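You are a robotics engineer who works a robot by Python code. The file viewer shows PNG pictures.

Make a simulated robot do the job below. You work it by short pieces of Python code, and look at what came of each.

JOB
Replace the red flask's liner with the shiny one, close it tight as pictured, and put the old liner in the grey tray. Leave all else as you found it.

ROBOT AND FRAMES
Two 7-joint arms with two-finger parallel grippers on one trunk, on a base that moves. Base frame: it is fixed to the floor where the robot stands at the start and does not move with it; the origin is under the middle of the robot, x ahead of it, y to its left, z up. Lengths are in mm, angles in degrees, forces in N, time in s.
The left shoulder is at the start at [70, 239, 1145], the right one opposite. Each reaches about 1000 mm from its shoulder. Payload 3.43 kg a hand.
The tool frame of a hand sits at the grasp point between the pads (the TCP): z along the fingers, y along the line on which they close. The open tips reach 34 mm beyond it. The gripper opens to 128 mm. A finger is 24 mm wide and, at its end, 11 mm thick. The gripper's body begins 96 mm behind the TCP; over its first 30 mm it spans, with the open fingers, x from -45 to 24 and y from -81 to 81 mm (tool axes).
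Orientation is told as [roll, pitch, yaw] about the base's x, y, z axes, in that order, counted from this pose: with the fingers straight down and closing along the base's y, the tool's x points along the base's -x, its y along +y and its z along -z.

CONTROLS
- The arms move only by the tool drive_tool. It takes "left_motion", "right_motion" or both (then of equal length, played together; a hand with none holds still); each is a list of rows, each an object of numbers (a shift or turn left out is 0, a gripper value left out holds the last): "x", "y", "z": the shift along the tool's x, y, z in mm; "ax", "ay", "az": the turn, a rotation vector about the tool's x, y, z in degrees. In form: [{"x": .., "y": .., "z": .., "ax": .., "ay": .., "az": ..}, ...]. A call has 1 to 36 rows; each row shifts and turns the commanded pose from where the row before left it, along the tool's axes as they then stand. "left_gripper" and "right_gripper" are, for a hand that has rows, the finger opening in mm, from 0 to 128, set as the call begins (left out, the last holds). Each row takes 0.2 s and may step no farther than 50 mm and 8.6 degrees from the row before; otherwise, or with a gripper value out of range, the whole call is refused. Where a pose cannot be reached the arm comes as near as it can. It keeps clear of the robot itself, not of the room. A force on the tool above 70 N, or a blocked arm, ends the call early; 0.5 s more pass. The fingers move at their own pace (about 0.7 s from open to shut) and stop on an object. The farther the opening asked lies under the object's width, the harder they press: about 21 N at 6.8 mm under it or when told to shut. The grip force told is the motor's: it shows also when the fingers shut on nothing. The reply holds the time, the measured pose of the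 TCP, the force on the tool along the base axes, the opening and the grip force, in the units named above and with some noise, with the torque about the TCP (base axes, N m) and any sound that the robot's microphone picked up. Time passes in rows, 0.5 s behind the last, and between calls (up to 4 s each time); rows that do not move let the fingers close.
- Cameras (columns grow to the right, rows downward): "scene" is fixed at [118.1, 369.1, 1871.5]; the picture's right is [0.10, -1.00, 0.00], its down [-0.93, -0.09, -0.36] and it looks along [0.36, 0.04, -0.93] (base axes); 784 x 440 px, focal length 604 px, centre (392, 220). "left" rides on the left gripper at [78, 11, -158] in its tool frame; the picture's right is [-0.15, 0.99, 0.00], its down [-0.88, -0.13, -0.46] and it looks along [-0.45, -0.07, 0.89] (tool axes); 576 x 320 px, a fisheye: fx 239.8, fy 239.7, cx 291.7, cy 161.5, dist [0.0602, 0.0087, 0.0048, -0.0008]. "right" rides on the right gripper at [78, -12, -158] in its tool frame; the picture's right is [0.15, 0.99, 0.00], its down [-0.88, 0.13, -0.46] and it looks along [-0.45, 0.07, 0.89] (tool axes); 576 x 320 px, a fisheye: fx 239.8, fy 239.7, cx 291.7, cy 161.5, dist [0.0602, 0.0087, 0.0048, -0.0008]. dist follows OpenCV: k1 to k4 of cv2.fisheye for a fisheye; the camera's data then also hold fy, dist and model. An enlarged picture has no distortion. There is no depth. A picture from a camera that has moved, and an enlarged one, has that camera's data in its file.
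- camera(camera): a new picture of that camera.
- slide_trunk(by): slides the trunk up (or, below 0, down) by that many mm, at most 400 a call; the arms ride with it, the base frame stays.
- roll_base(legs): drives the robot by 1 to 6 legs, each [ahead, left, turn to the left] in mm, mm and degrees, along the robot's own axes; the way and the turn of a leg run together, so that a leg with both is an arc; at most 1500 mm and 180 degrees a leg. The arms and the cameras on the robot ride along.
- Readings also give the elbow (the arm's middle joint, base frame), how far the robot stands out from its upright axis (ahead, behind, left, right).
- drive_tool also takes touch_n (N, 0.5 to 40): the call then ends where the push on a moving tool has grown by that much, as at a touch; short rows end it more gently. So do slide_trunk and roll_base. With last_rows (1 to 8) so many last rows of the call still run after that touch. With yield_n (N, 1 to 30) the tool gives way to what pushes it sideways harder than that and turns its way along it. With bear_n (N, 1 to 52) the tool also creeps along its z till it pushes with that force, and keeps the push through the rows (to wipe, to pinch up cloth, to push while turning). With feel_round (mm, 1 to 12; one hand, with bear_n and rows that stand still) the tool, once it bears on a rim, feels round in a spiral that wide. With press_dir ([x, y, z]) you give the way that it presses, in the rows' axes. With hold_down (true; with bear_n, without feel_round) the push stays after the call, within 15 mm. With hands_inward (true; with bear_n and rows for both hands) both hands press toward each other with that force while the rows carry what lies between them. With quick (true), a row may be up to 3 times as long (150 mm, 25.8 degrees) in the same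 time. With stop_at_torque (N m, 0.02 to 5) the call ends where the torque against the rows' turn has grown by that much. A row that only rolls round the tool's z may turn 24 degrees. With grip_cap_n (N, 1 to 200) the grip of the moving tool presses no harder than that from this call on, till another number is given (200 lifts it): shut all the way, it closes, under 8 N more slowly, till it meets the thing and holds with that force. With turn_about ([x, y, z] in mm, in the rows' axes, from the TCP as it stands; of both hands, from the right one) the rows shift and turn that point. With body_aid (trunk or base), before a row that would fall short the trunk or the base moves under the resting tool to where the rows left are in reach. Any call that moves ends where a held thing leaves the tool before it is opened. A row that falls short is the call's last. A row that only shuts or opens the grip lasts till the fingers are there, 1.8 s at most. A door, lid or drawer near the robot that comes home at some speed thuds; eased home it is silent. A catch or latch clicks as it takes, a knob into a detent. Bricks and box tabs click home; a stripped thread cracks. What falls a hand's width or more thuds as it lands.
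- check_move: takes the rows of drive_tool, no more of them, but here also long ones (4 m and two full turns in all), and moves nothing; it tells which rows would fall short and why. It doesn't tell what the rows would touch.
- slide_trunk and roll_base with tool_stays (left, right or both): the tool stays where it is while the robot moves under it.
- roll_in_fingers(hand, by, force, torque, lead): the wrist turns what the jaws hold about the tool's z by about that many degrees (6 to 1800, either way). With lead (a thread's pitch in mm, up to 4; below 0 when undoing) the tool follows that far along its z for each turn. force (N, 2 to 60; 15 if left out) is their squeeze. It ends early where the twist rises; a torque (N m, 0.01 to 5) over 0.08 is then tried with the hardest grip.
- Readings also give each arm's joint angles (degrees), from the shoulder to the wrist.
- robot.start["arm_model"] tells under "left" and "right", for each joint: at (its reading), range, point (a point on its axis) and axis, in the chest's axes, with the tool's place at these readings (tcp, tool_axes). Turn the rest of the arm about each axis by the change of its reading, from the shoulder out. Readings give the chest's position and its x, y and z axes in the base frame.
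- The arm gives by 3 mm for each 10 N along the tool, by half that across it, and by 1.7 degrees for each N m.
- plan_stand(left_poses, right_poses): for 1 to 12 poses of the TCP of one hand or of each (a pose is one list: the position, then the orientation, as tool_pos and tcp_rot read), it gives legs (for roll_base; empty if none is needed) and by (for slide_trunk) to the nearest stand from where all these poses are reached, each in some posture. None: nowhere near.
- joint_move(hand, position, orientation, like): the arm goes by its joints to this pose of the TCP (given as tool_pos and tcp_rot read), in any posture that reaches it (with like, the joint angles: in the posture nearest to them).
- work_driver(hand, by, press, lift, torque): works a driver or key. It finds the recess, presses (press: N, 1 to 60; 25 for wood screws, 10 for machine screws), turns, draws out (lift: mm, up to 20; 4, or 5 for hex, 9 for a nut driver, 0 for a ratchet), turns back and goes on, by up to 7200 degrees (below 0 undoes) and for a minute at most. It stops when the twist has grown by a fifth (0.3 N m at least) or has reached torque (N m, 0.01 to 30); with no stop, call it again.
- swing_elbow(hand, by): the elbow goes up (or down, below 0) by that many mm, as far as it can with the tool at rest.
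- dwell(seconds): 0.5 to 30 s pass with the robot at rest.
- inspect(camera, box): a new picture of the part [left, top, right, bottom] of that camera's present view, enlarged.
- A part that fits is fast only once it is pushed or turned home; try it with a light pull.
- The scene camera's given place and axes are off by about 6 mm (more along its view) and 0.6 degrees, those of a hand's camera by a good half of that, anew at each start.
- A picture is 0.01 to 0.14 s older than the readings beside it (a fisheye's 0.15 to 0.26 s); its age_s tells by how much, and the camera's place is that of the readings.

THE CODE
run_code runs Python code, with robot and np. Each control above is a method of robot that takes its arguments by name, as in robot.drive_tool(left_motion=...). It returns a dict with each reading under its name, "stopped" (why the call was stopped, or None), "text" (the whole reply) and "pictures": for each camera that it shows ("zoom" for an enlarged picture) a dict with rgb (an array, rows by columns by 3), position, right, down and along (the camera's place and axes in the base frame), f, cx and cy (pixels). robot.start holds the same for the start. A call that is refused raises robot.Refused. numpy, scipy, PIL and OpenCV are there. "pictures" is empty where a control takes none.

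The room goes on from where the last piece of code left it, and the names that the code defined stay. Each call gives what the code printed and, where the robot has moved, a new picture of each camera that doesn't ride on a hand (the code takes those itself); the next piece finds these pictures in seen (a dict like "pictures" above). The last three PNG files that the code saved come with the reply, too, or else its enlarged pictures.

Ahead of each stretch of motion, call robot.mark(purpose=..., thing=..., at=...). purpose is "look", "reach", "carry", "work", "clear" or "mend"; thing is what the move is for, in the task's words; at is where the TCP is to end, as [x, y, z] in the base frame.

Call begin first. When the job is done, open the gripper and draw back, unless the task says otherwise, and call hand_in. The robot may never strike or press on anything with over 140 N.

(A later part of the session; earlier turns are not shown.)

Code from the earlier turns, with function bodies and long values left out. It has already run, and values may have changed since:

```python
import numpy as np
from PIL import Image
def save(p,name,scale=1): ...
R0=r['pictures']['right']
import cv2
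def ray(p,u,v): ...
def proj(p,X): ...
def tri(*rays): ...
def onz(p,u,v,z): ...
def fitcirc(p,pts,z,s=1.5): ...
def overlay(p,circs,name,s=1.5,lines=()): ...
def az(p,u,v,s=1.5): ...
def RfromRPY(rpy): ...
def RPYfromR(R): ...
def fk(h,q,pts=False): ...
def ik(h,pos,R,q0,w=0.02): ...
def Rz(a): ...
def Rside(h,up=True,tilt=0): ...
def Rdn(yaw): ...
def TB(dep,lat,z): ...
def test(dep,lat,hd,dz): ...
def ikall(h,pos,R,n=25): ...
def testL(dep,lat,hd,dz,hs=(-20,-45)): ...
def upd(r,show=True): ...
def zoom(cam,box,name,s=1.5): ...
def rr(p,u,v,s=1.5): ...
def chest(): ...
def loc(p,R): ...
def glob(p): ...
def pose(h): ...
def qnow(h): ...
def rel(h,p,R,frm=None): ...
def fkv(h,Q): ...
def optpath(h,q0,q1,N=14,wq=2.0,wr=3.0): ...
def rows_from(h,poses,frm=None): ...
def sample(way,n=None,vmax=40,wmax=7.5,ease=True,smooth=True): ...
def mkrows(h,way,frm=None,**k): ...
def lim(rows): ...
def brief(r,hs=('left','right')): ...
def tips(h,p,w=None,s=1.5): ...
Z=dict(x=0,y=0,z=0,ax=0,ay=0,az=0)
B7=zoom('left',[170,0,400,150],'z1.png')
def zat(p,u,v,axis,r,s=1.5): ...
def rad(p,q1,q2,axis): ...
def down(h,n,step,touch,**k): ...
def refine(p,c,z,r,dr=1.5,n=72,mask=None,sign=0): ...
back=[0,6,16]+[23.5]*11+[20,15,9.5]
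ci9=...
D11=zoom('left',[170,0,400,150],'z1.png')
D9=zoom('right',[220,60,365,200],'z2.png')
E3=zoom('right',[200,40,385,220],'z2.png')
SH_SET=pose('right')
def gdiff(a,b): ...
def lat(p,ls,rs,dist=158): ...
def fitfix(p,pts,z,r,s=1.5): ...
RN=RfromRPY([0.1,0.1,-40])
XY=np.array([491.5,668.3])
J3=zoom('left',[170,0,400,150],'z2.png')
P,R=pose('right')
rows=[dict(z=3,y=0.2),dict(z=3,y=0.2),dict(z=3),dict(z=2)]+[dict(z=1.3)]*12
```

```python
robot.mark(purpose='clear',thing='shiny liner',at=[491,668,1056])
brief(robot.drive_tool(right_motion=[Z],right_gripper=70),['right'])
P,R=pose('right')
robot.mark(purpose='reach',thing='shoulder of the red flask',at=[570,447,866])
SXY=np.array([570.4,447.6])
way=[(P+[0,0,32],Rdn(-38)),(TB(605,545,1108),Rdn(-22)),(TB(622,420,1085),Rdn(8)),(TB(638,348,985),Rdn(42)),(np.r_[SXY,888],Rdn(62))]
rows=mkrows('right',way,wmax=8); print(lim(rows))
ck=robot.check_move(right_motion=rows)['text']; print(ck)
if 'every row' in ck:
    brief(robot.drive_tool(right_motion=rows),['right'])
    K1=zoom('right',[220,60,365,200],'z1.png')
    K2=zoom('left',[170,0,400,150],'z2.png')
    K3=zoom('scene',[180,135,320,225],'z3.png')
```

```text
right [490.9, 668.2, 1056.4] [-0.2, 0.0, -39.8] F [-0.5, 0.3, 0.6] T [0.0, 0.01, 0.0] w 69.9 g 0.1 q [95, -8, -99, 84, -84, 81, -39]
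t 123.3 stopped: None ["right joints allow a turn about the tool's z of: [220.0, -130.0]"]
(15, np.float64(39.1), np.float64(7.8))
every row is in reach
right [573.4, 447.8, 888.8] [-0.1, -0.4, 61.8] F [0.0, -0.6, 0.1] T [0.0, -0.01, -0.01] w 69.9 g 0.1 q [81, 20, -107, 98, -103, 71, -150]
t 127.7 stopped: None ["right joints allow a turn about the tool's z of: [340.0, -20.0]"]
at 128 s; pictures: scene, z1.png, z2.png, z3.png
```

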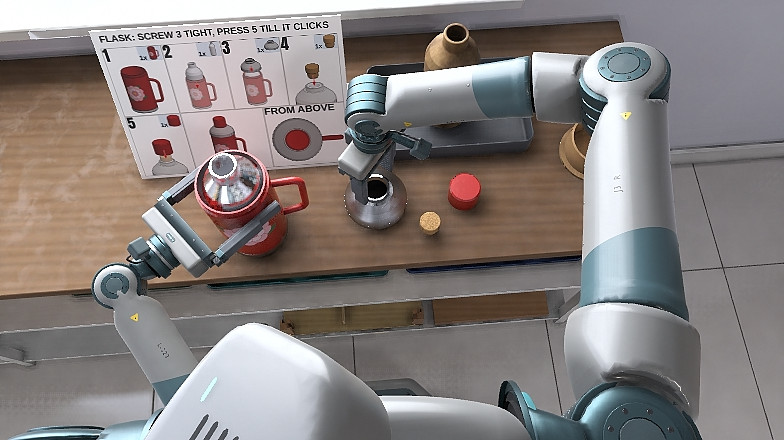

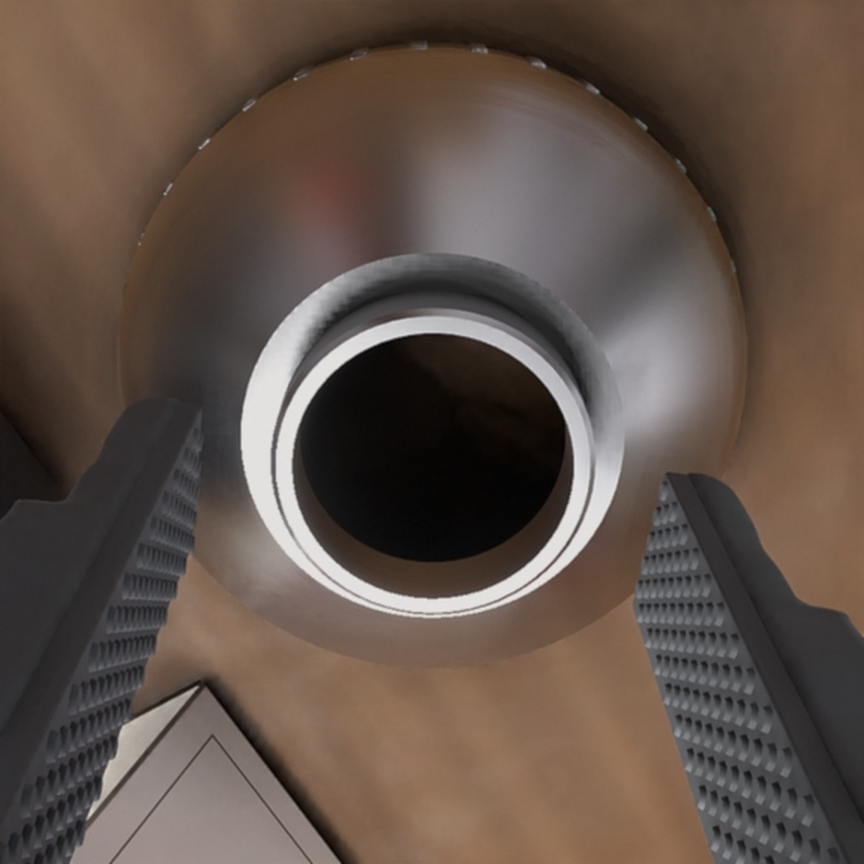

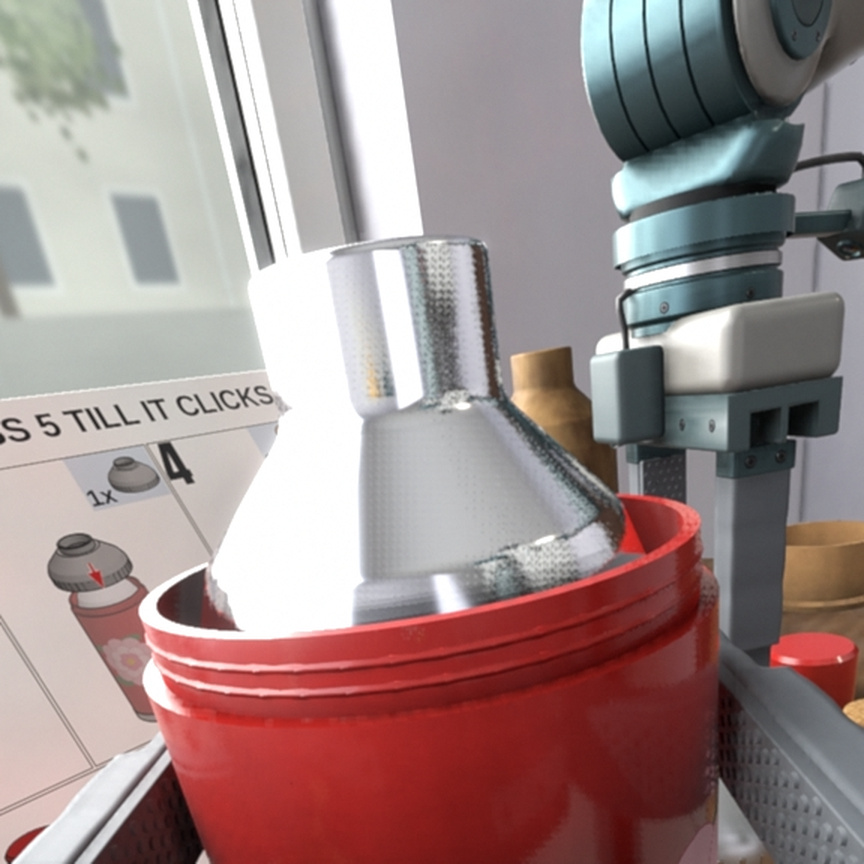

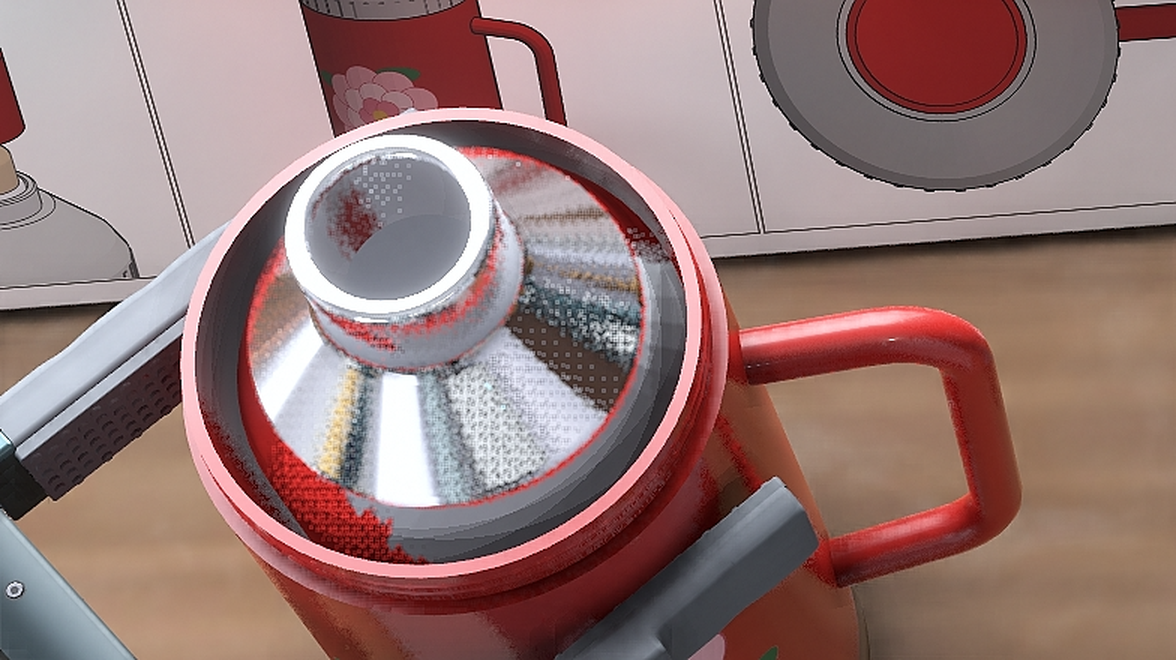

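```python
ciK=[(293,465),(312,398),(364,350),(433,333),(502,351),(554,400),(573,467),(554,533),(502,580),(433,598),(364,579),(312,531)]
for z in (840,842.5,845): print(z,refine(K1,fitcirc(K1,ciK,z)[0],z,23.2,1.2,sign=1))
c=refine(K1,fitcirc(K1,ciK,842.5)[0],842.5,23.2,1.2,sign=1)[0]
rows=mkrows('right',[(np.r_[c[:2],866.3],Rdn(62))],n=4)
brief(robot.drive_tool(right_motion=rows,right_gripper=62),['right'])
K4=zoom('right',[220,60,365,200],'z1.png')
P,R=pose('right')
for z in (841,842.5,844):
    cc=refine(K4,fitcirc(K4,ci9,z)[0],z,23.2,1.5,sign=1); print(z,cc,R.T@(np.r_[cc[0][:2],z]-P))
```

```text
840 (array([573.22, 449.14,  23.51]), 72, 0.03)
842.5 (array([572.9 , 448.23,  23.23]), 72, 0.03)
845 (array([572.59, 447.32,  22.95]), 72, 0.03)
right [572.4, 449.0, 864.4] [0.0, -0.2, 62.4] F [0.2, 0.6, -0.3] T [0.02, 0.01, -0.05] w 61.7 g 0.0 q [79, 20, -108, 97, -104, 70, -151]
t 129.0 stopped: None ["right joints allow a turn about the tool's z of: [350.0, -20.0]"]
841 (array([572.94, 450.99,  22.99]), 41, 0.58) [-1.93  0.45 23.41]
842.5 (array([572.64, 450.49,  23.03]), 40, 0.63) [-1.36  0.48 21.9 ]
844 (array([572.61, 449.88,  22.99]), 39, 0.56) [-0.81  0.23 20.4 ]
at 129 s; pictures: scene, z1.png
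```

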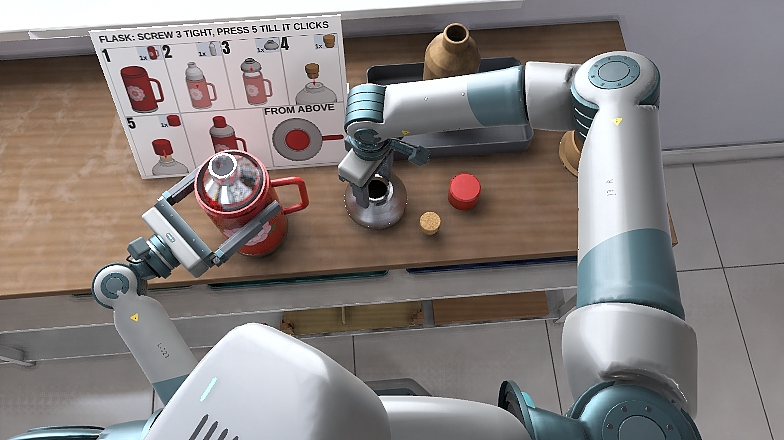

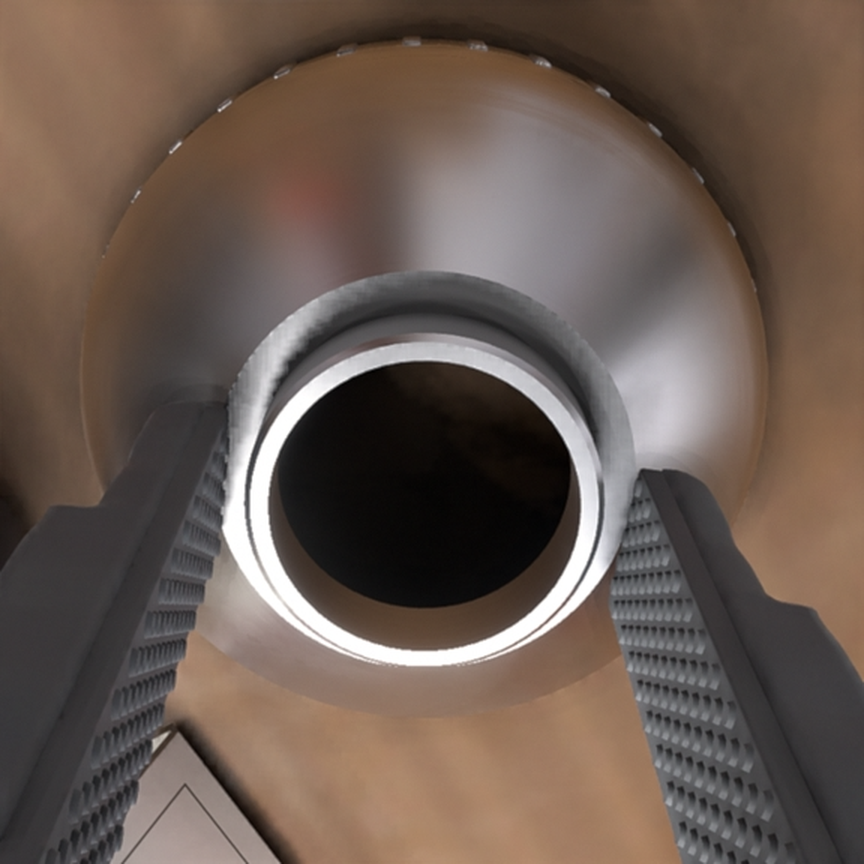

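```python
def intool(p,pts,r,P,R,sign=1,z0=23):
    # height from the known radius, centre in the tool's axes
    z=P[2]-z0
    for i in range(4):
        c=refine(p,fitcirc(p,pts,z)[0],z,fitcirc(p,pts,z)[0][2],1.2,sign=sign)[0]
        zc=p['position'][2]; z=zc-(zc-z)*r/c[2]
    c=refine(p,fitcirc(p,pts,z)[0],z,r,1.2,sign=sign)
    return R.T@(np.r_[c[0][:2],z]-P),c[1:]
ci4=[(270,505),(291,433),(347,380),(424,361),(502,381),(559,436),(581,508),(560,580),(503,631),(424,650),(347,630),(291,577)]
P,R=pose('right'); d,q=intool(K4,ci4,23.2,P,R); print(d,q)
ciE=[(310,518),(326,463),(368,425),(425,410),(484,425),(527,465),(543,519),(527,573),(484,610),(425,624),(368,609),(326,572)]
print('earlier grip',intool(E3,ciE,23.2,*SH_SET))
```

```text
[ 2.91 -1.24 22.58] (72, 0.03)
earlier grip (array([-1.18,  0.58, 23.91]), (72, 0.03))
at 129 s; pictures: none, as the robot has not moved
```

```python
def camM(p): return np.stack([p['right'],p['down'],p['along']],1)
P0=np.array(robot.start['right_tool_pos']); Rr0=RfromRPY(robot.start['right_tcp_rot'])
CT=Rr0.T@camM(R0); cT=Rr0.T@(R0['position']-P0); print(cT,CT.T)
def toolpose(p):
    R=camM(p)@CT.T; return p['position']-R@cT,R
print(toolpose(K4)[0],pose('right')[0],toolpose(E3)[0],SH_SET[0])
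print('now',intool(K4,ci4,23.2,*toolpose(K4)))
print('earlier grip',intool(E3,ciE,23.2,*toolpose(E3)))
print('D9',intool(D9,ci9,23.2,*toolpose(D9)))
```

```text
[  77.98  -12.   -158.76] [[ 0.15  0.99  0.  ]
 [-0.88  0.13 -0.46]
 [-0.45  0.07  0.89]]
[572.47 449.7  865.75] [572.4 449.  864.4] [571.98 447.76 865.58] [570.6 447.1 865.8]
now (array([ 3.55, -1.53, 23.93]), (72, 0.03))
earlier grip (array([-0.6 , -0.85, 23.69]), (72, 0.03))
D9 (array([ 0.21, -0.88, 23.28]), (35, 0.03))
at 129 s; pictures: none, as the robot has not moved
```

```python
brief(robot.drive_tool(right_motion=[dict(x=3.4,y=-0.7),Z],right_gripper=58),['right'])
brief(robot.drive_tool(right_motion=[Z],right_gripper=0),['right'])
K5=zoom('right',[220,60,365,200],'z1.png')
ci5=[(u+2,v+22) for u,v in ci4]
print('now',intool(K5,ci5,23.2,*toolpose(K5)),toolpose(K5)[0],RPYfromR(toolpose(K5)[1]))
```

```text
right [571.0, 446.5, 867.0] [0.1, -0.2, 62.4] F [0.7, -0.1, -0.4] T [0.01, 0.0, 0.0] w 57.7 g 0.2 q [79, 20, -108, 97, -104, 70, -151]
t 129.5 stopped: None ["right joints allow a turn about the tool's z of: [350.0, -20.0]"]
right [571.0, 446.2, 867.0] [0.1, -0.1, 62.3] F [-0.3, -0.2, 0.7] T [0.03, -0.02, 0.03] w 51.7 g 20.5 q [79, 20, -108, 97, -104, 70, -151]
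t 130.5 stopped: None ["right joints allow a turn about the tool's z of: [350.0, -20.0]"]
now (array([ 0.69, -0.86, 24.38]), (72, 0.02)) [570.86 448.48 865.8 ] [ 0.22 -0.08 62.47]
at 131 s; pictures: scene, z1.png
```

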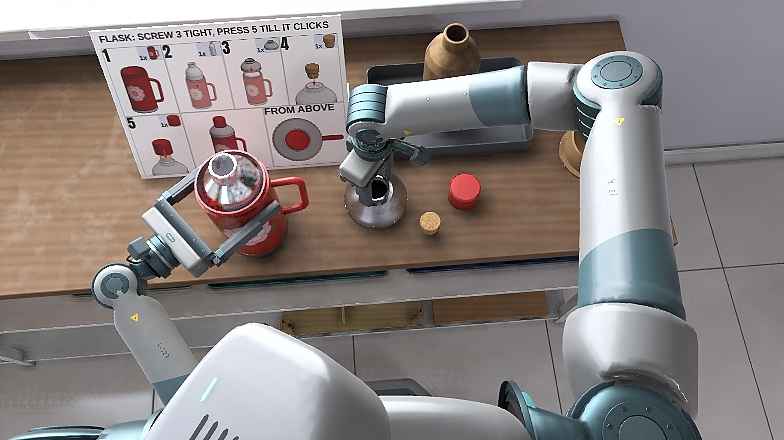

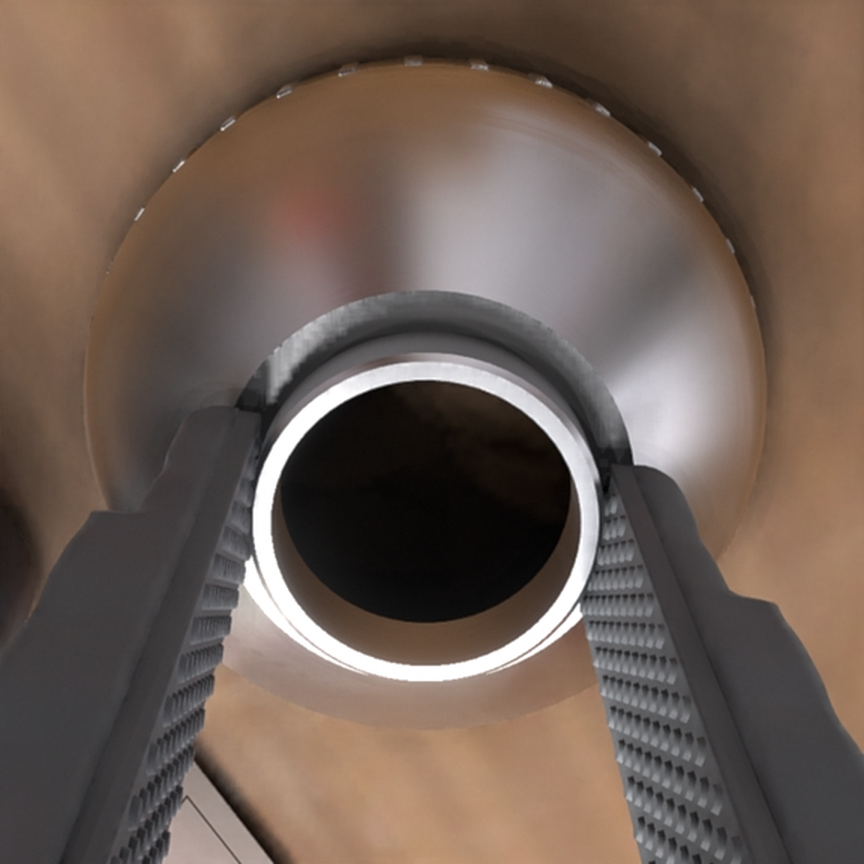

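```python
P,R=pose('right')
robot.mark(purpose='carry',thing='shoulder of the red flask',at=[491,668,1075])
FX=np.array([491.3,667.8]); YS=80
way=[(P+[0,0,50],Rdn(63)),(TB(634,358,1060),Rdn(68)),(TB(615,455,1150),Rdn(75)),(np.r_[FX,1148]+TB(0,-8,0),Rdn(YS)),(np.r_[FX,1100],Rdn(YS))]
rows=mkrows('right',way,vmax=32); print(lim(rows))
ck=robot.check_move(right_motion=rows)['text']; print(ck)
if 'every row' in ck:
    brief(robot.drive_tool(right_motion=rows))
    M1=zoom('right',[220,60,365,200],'z1.png')
    M2=zoom('left',[170,0,400,150],'z2.png')
    M3=zoom('scene',[180,135,320,225],'z3.png')
```

```text
(17, np.float64(38.3), np.float64(1.6))
every row is in reach
left [492.6, 666.3, 946.6] [-88.3, 89.9, 51.5] F [-0.8, -2.3, 0.2] T [0.01, -0.04, 0.0] w 118.2 g 21.2 q [-3, -8, 28, 113, -98, 81, -74]
right [492.1, 667.6, 1096.0] [-0.1, 0.3, 80.0] F [0.4, -0.4, -0.2] T [0.0, 0.02, -0.01] w 51.7 g 20.6 q [97, -7, -95, 84, -82, 85, -159]
t 135.2 stopped: None ["right joints allow a turn about the tool's z of: [350.0, -10.0]"]
at 135 s; pictures: scene, z1.png, z2.png, z3.png
```

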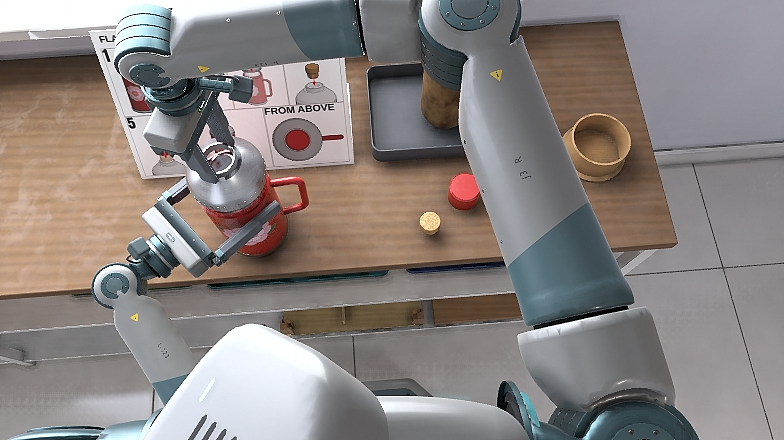

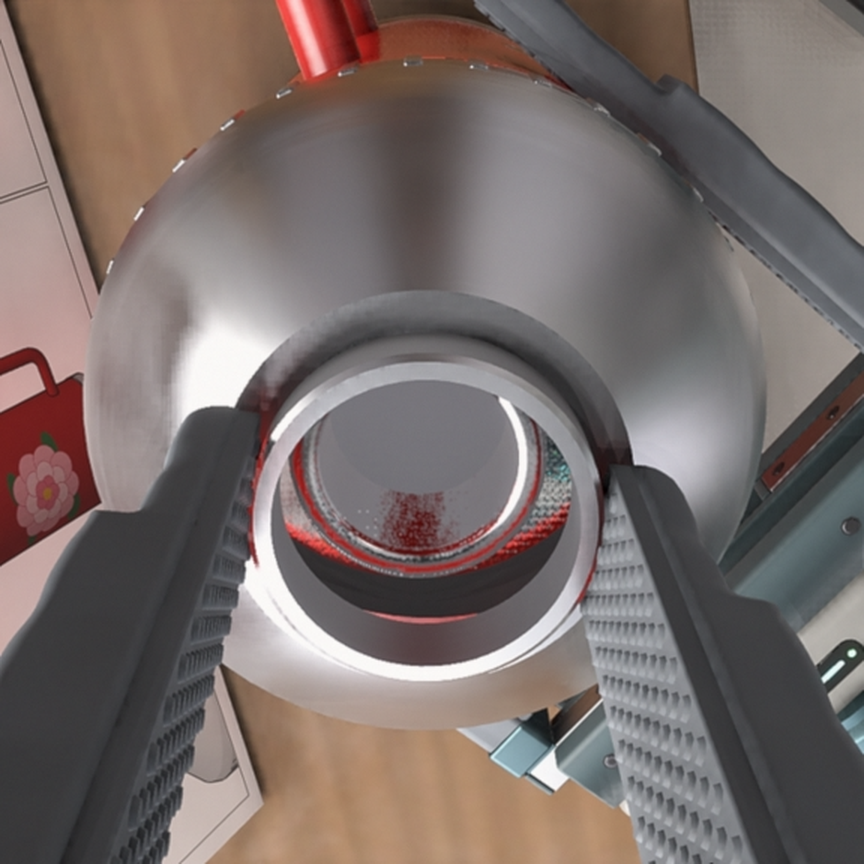

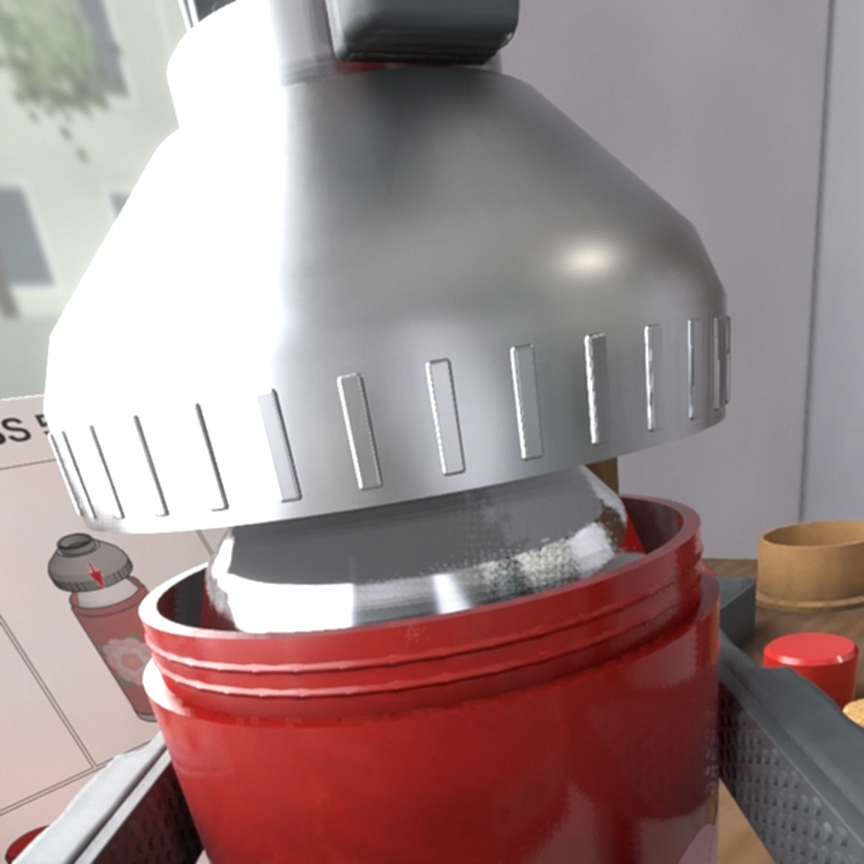

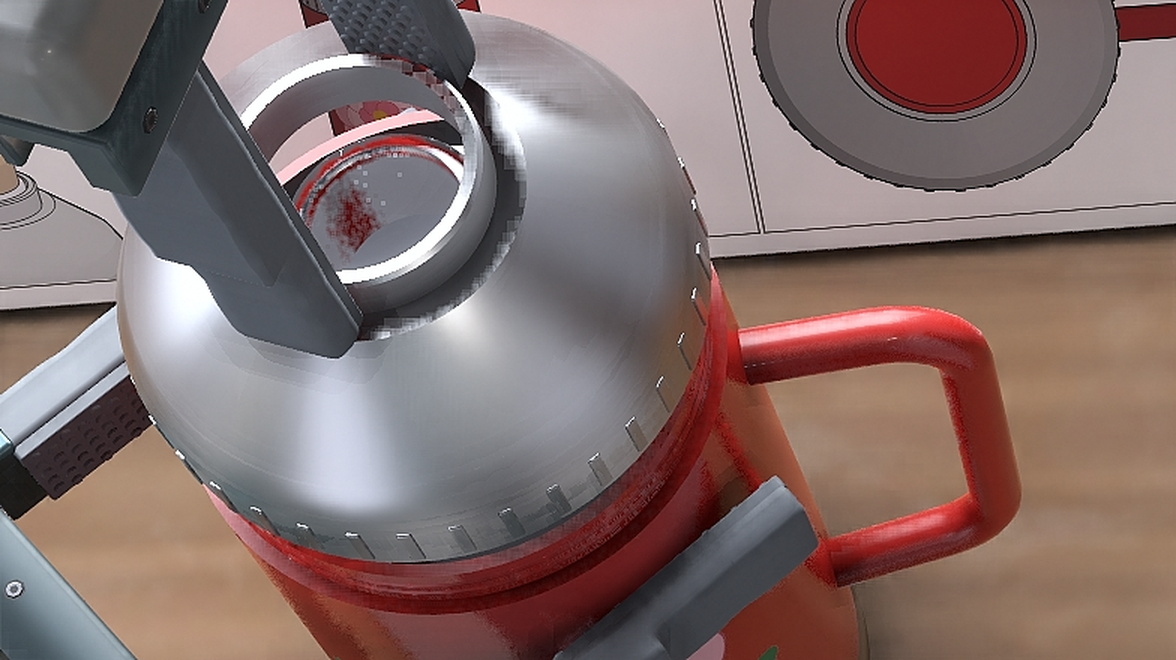

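```python
from scipy.ndimage import map_coordinates,gaussian_filter
REF={k:v for k,v in B7.items() if k!='rgb'}
def aview(p,azs,els):
    A,E=np.meshgrid(np.radians(azs),np.radians(els))
    X=REF['position']+100*np.stack([np.cos(A),np.sin(A),np.tan(E)],-1).reshape(-1,3)
    q=proj(REF,X).reshape(len(els),len(azs),2).astype(np.float32)
    return cv2.remap(p['rgb'].astype(np.uint8),q[...,0]-0.5,q[...,1]-0.5,cv2.INTER_CUBIC)
def strips(ps,name):
    els=np.arange(6,-20,-0.06); out=[]
    for a0 in (-8,-54):
        for p in ps:
            azs=np.arange(a0,a0-8,-0.05); im=aview(p,azs,els).copy()
            for k in range(0,160,20): im[::6,k]=(0,255,0)
            out.append(im); out.append(np.zeros((len(els),4,3),np.uint8))
    Image.fromarray(np.hstack(out)).resize((int(164*2*len(ps)*1.4),int(len(els)*1.4)),Image.LANCZOS).save(name)
strips([B7,D11,M2],'z1.png')
for n,p,l,r_ in (('tight',B7,[(110,612),(140,692)],[(727,505),(724,585)]),('thread',D11,[(93,572),(125,650)],[(727,465),(724,545)]),('now',M2,[(49,436),(78,515)],[(731,320),(731,402)])):
    m,h=lat(REF,l,r_); print(n,m,h,61.7/np.sin(np.radians(h)))
nkM=[(293,450),(305,510),(350,558),(416,577),(485,558),(528,510),(540,450)]
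P,R=toolpose(M1); c=fitfix(M1,nkM,1042.5,21.6); print('neck in tool',R.T@(np.r_[c,1042.5]-P),fitcirc(M1,nkM,1042.5),P,RPYfromR(R))
```

```text
tight -35.16 22.76 159.48431089610477
thread -35.13 22.76 159.48431089610477
now -35.4 22.72 159.7501806067081
neck in tool [ 0.45 -2.51 54.54] (array([493.73, 668.85,  21.09]), np.float64(0.0776050979159848)) [ 491.41  669.46 1097.04] [ 0.03  0.38 79.97]
at 135 s; pictures: z1.png
```

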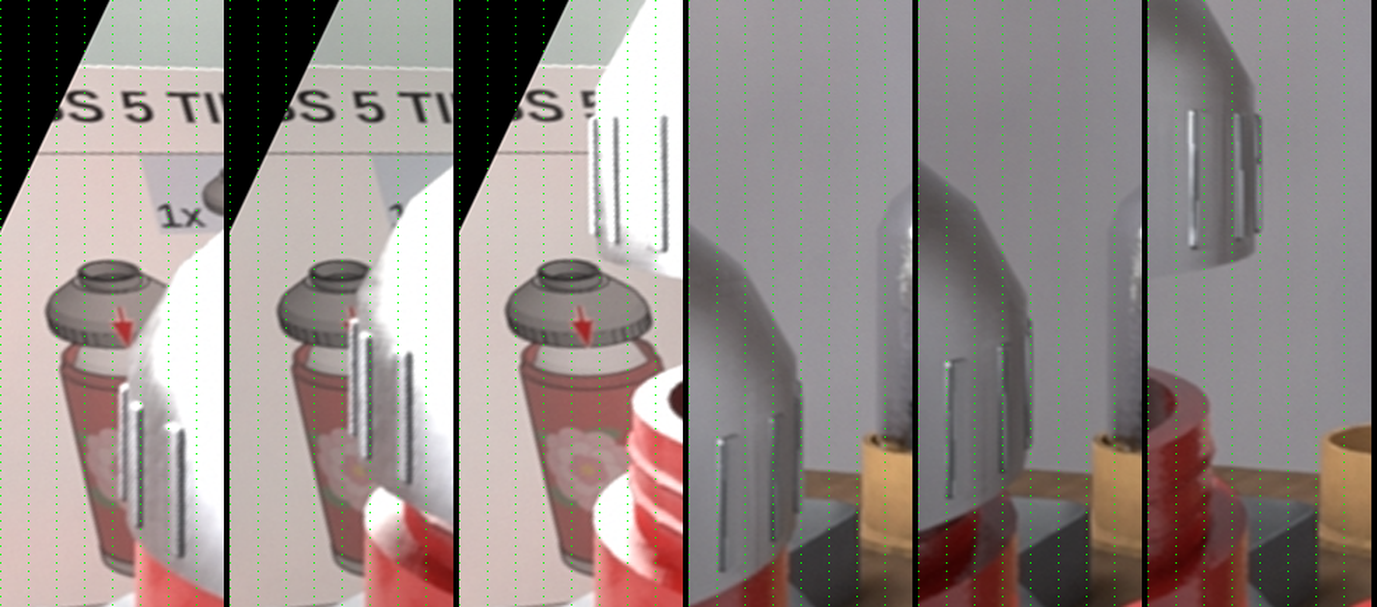

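```python
P,R=pose('right'); RS=RfromRPY([0.0,0.0,80]); XY=P[:2]+[-1.1,1.1]
zs=[1093,1090,1087,1084.5]+list(np.arange(1083,1066,-1.2))
rows=rows_from('right',[(np.r_[XY,z],RS) for z in zs])
r=brief(robot.drive_tool(right_motion=rows,touch_n=4))
M4=zoom('right',[220,60,365,200],'z1.png')
M5=zoom('left',[170,0,400,150],'z2.png')
strips([B7,D11,M5],'z3.png')
```

```text
left [492.3, 666.6, 946.9] [-112.0, 89.8, 27.8] F [-1.1, -0.7, -0.2] T [0.06, -0.08, 0.0] w 118.2 g 21.1 q [-3, -8, 28, 112, -98, 81, -74]
right [491.1, 667.7, 1074.8] [-0.1, -0.2, 79.9] F [2.3, -1.7, 0.6] T [0.01, -0.09, -0.02] w 51.7 g 20.7 q [96, -7, -97, 85, -84, 83, -158]
t 139.1 stopped: stopped in row 17 (right hand): the force on the tool changed by as much as was asked; the commanded pose now lies on the row's line, as far along as the tool got ["right joints allow a turn about the tool's z of: [340.0, -10.0]", "stopped in row 17 (right hand): the force on the tool changed by as much as was asked; the commanded pose now lies on the row's line, as far along as the tool got"]
at 139 s; pictures: scene, z1.png, z2.png, z3.png
```

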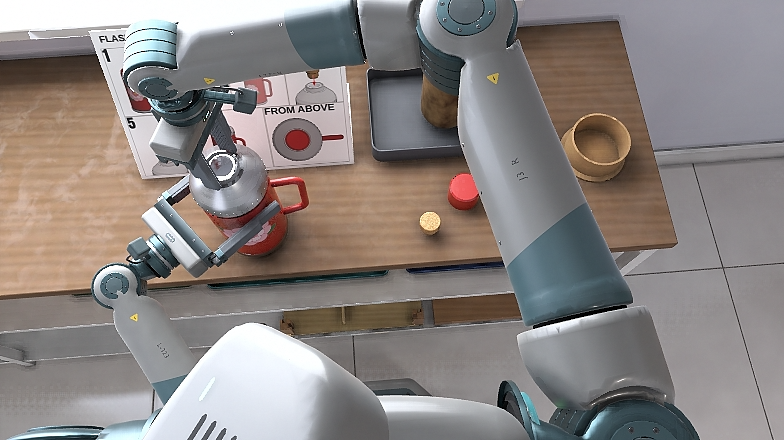

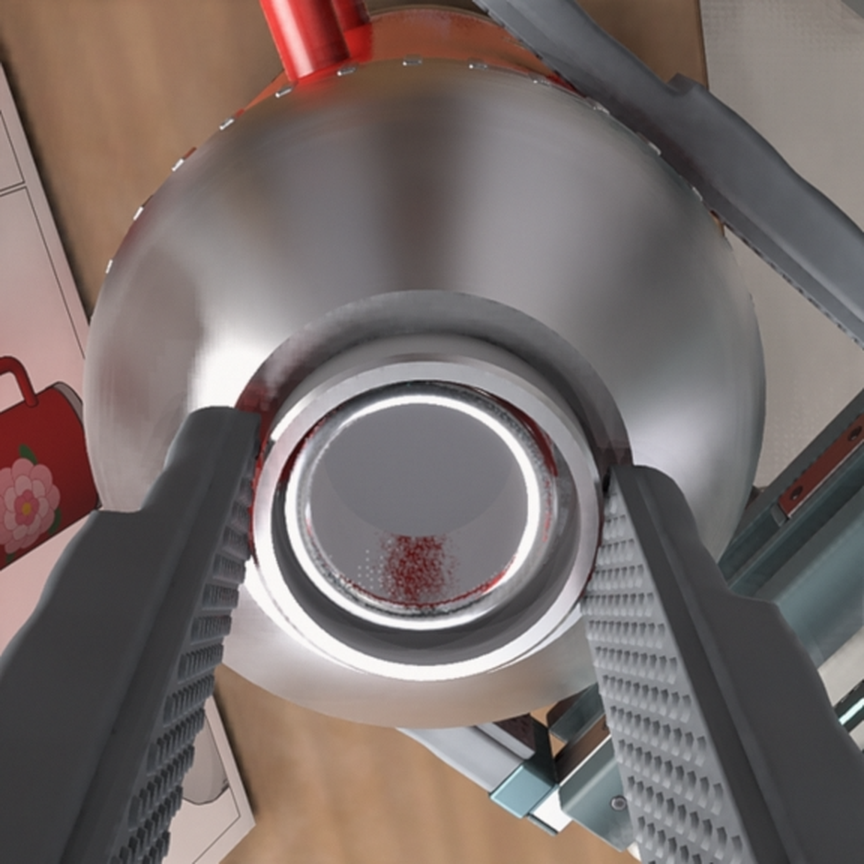

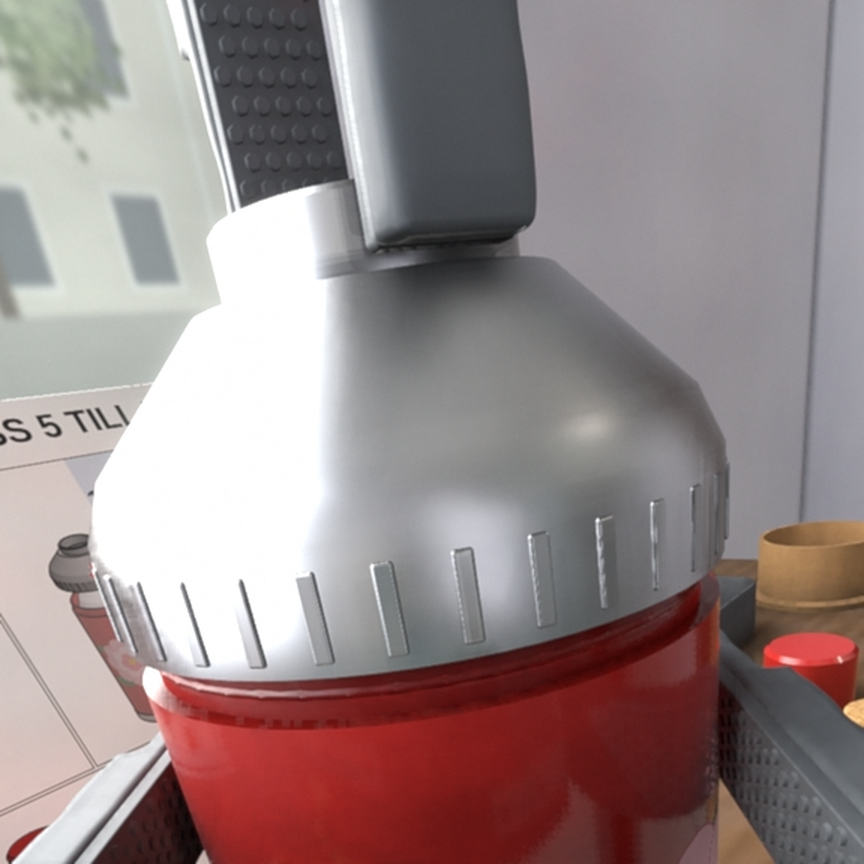

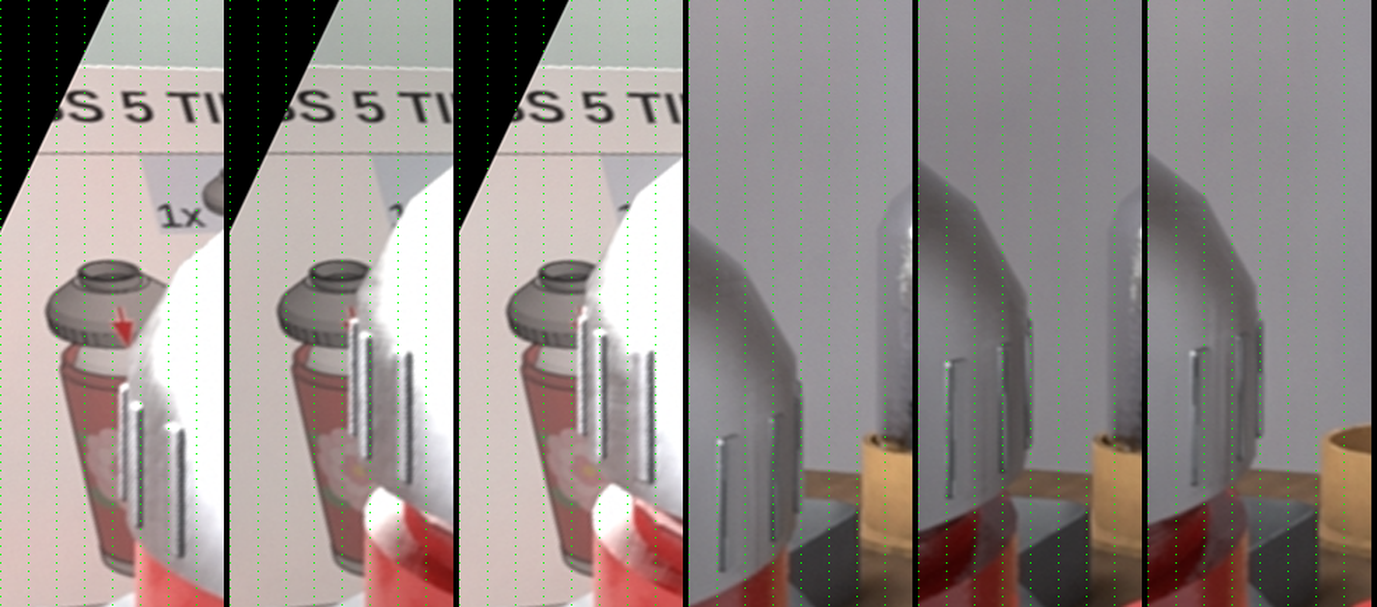

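```python
robot.mark(purpose='work',thing='shoulder of the red flask (screw tight)',at=[491,668,1067])
angs=[6,12,16,18,18,18,18,18,16,12,8]; print(sum(angs))
rows=[dict(x=0.25,y=-0.45,z=0.8)]+[dict(az=a,z=a*4/360) for a in angs]
r=brief(robot.drive_tool(right_motion=rows,stop_at_torque=0.3))
M6=zoom('left',[170,0,400,150],'z2.png')
strips([D11,M5,M6],'z3.png')
```

```text
160
left [492.5, 666.6, 946.8] [-43.5, 89.8, 96.3] F [0.9, 2.0, -0.6] T [0.0, 0.05, -0.08] w 118.2 g 21.0 q [-3, -8, 28, 112, -98, 81, -74]
right [490.3, 667.9, 1072.9] [0.3, 0.0, -80.0] F [0.7, -2.7, 5.3] T [-0.18, -0.25, 0.0] w 51.7 g 21.2 q [101, -8, -104, 85, -78, 76, 1]
t 141.9 stopped: None ["right joints allow a turn about the tool's z of: [180.0, -170.0]"]
at 142 s; pictures: scene, z2.png, z3.png
```

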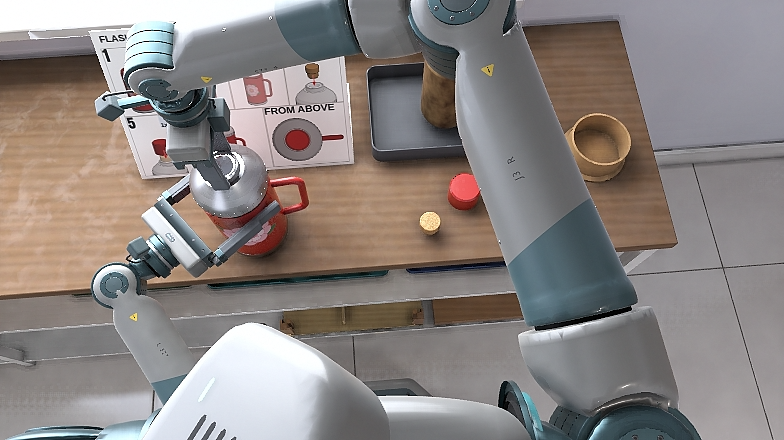

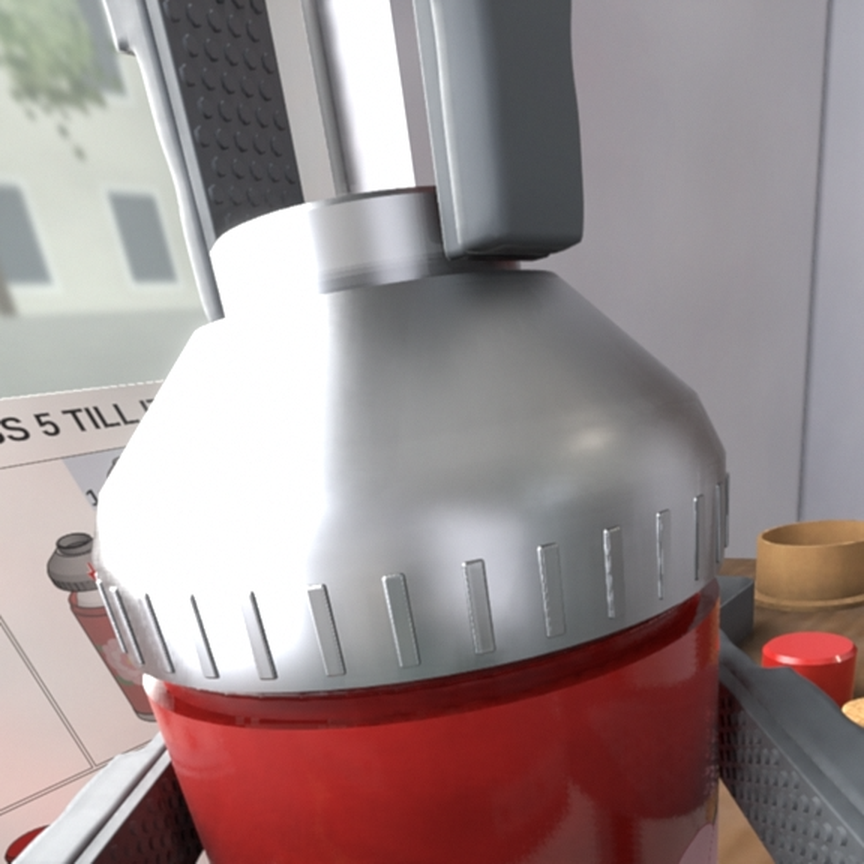

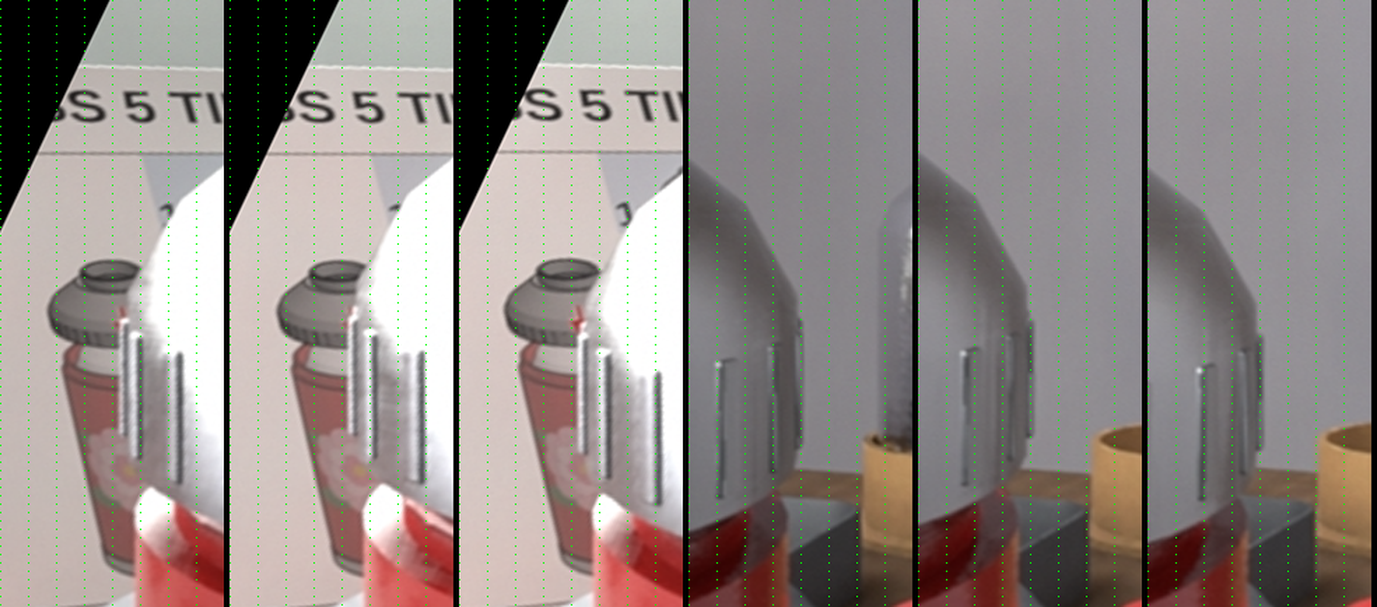

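```python
angs=[10,18,23,23,23,23,20,15,10]
r=brief(robot.drive_tool(right_motion=[dict(az=a,z=a*3/360) for a in angs],stop_at_torque=0.3))
M7=zoom('left',[170,0,400,150],'z2.png')
if not r['stopped']:
    rows=[dict(az=-a,z=-0.2*a/325) for a in back]
    brief(robot.drive_tool(right_motion=rows,right_gripper=63),['right'])
    M8=zoom('right',[220,60,365,200],'z1.png')
    M9=zoom('left',[170,0,400,150],'z3.png')
    print('collar in tool',intool(M8,ci5,23.2,*toolpose(M8)))
```

```text
left [492.0, 664.7, 946.3] [-40.3, 89.8, 99.5] F [0.1, 1.4, 1.2] T [0.1, 0.1, 0.02] w 118.2 g 21.5 q [-3, -8, 28, 113, -98, 81, -74]
right [490.4, 668.8, 1071.3] [0.1, -0.2, 114.9] F [1.1, -1.3, 4.5] T [0.03, -0.05, 0.03] w 51.7 g 20.4 q [113, -13, -119, 85, -61, 61, 160]
t 144.2 stopped: None ["right joints allow a turn about the tool's z of: [20.0, -330.0]"]
right [490.4, 670.0, 1070.9] [-0.1, 0.0, 79.9] F [0.5, 0.0, -0.2] T [0.05, -0.02, 0.0] w 63.0 g 0.0 q [94, -7, -96, 85, -85, 84, -158]
t 149.3 stopped: None ["right joints allow a turn about the tool's z of: [340.0, -10.0]"]
collar in tool (array([ 1.21, -1.93, 23.87]), (41, 0.04))
at 149 s; pictures: scene, z2.png, z1.png, z3.png
```

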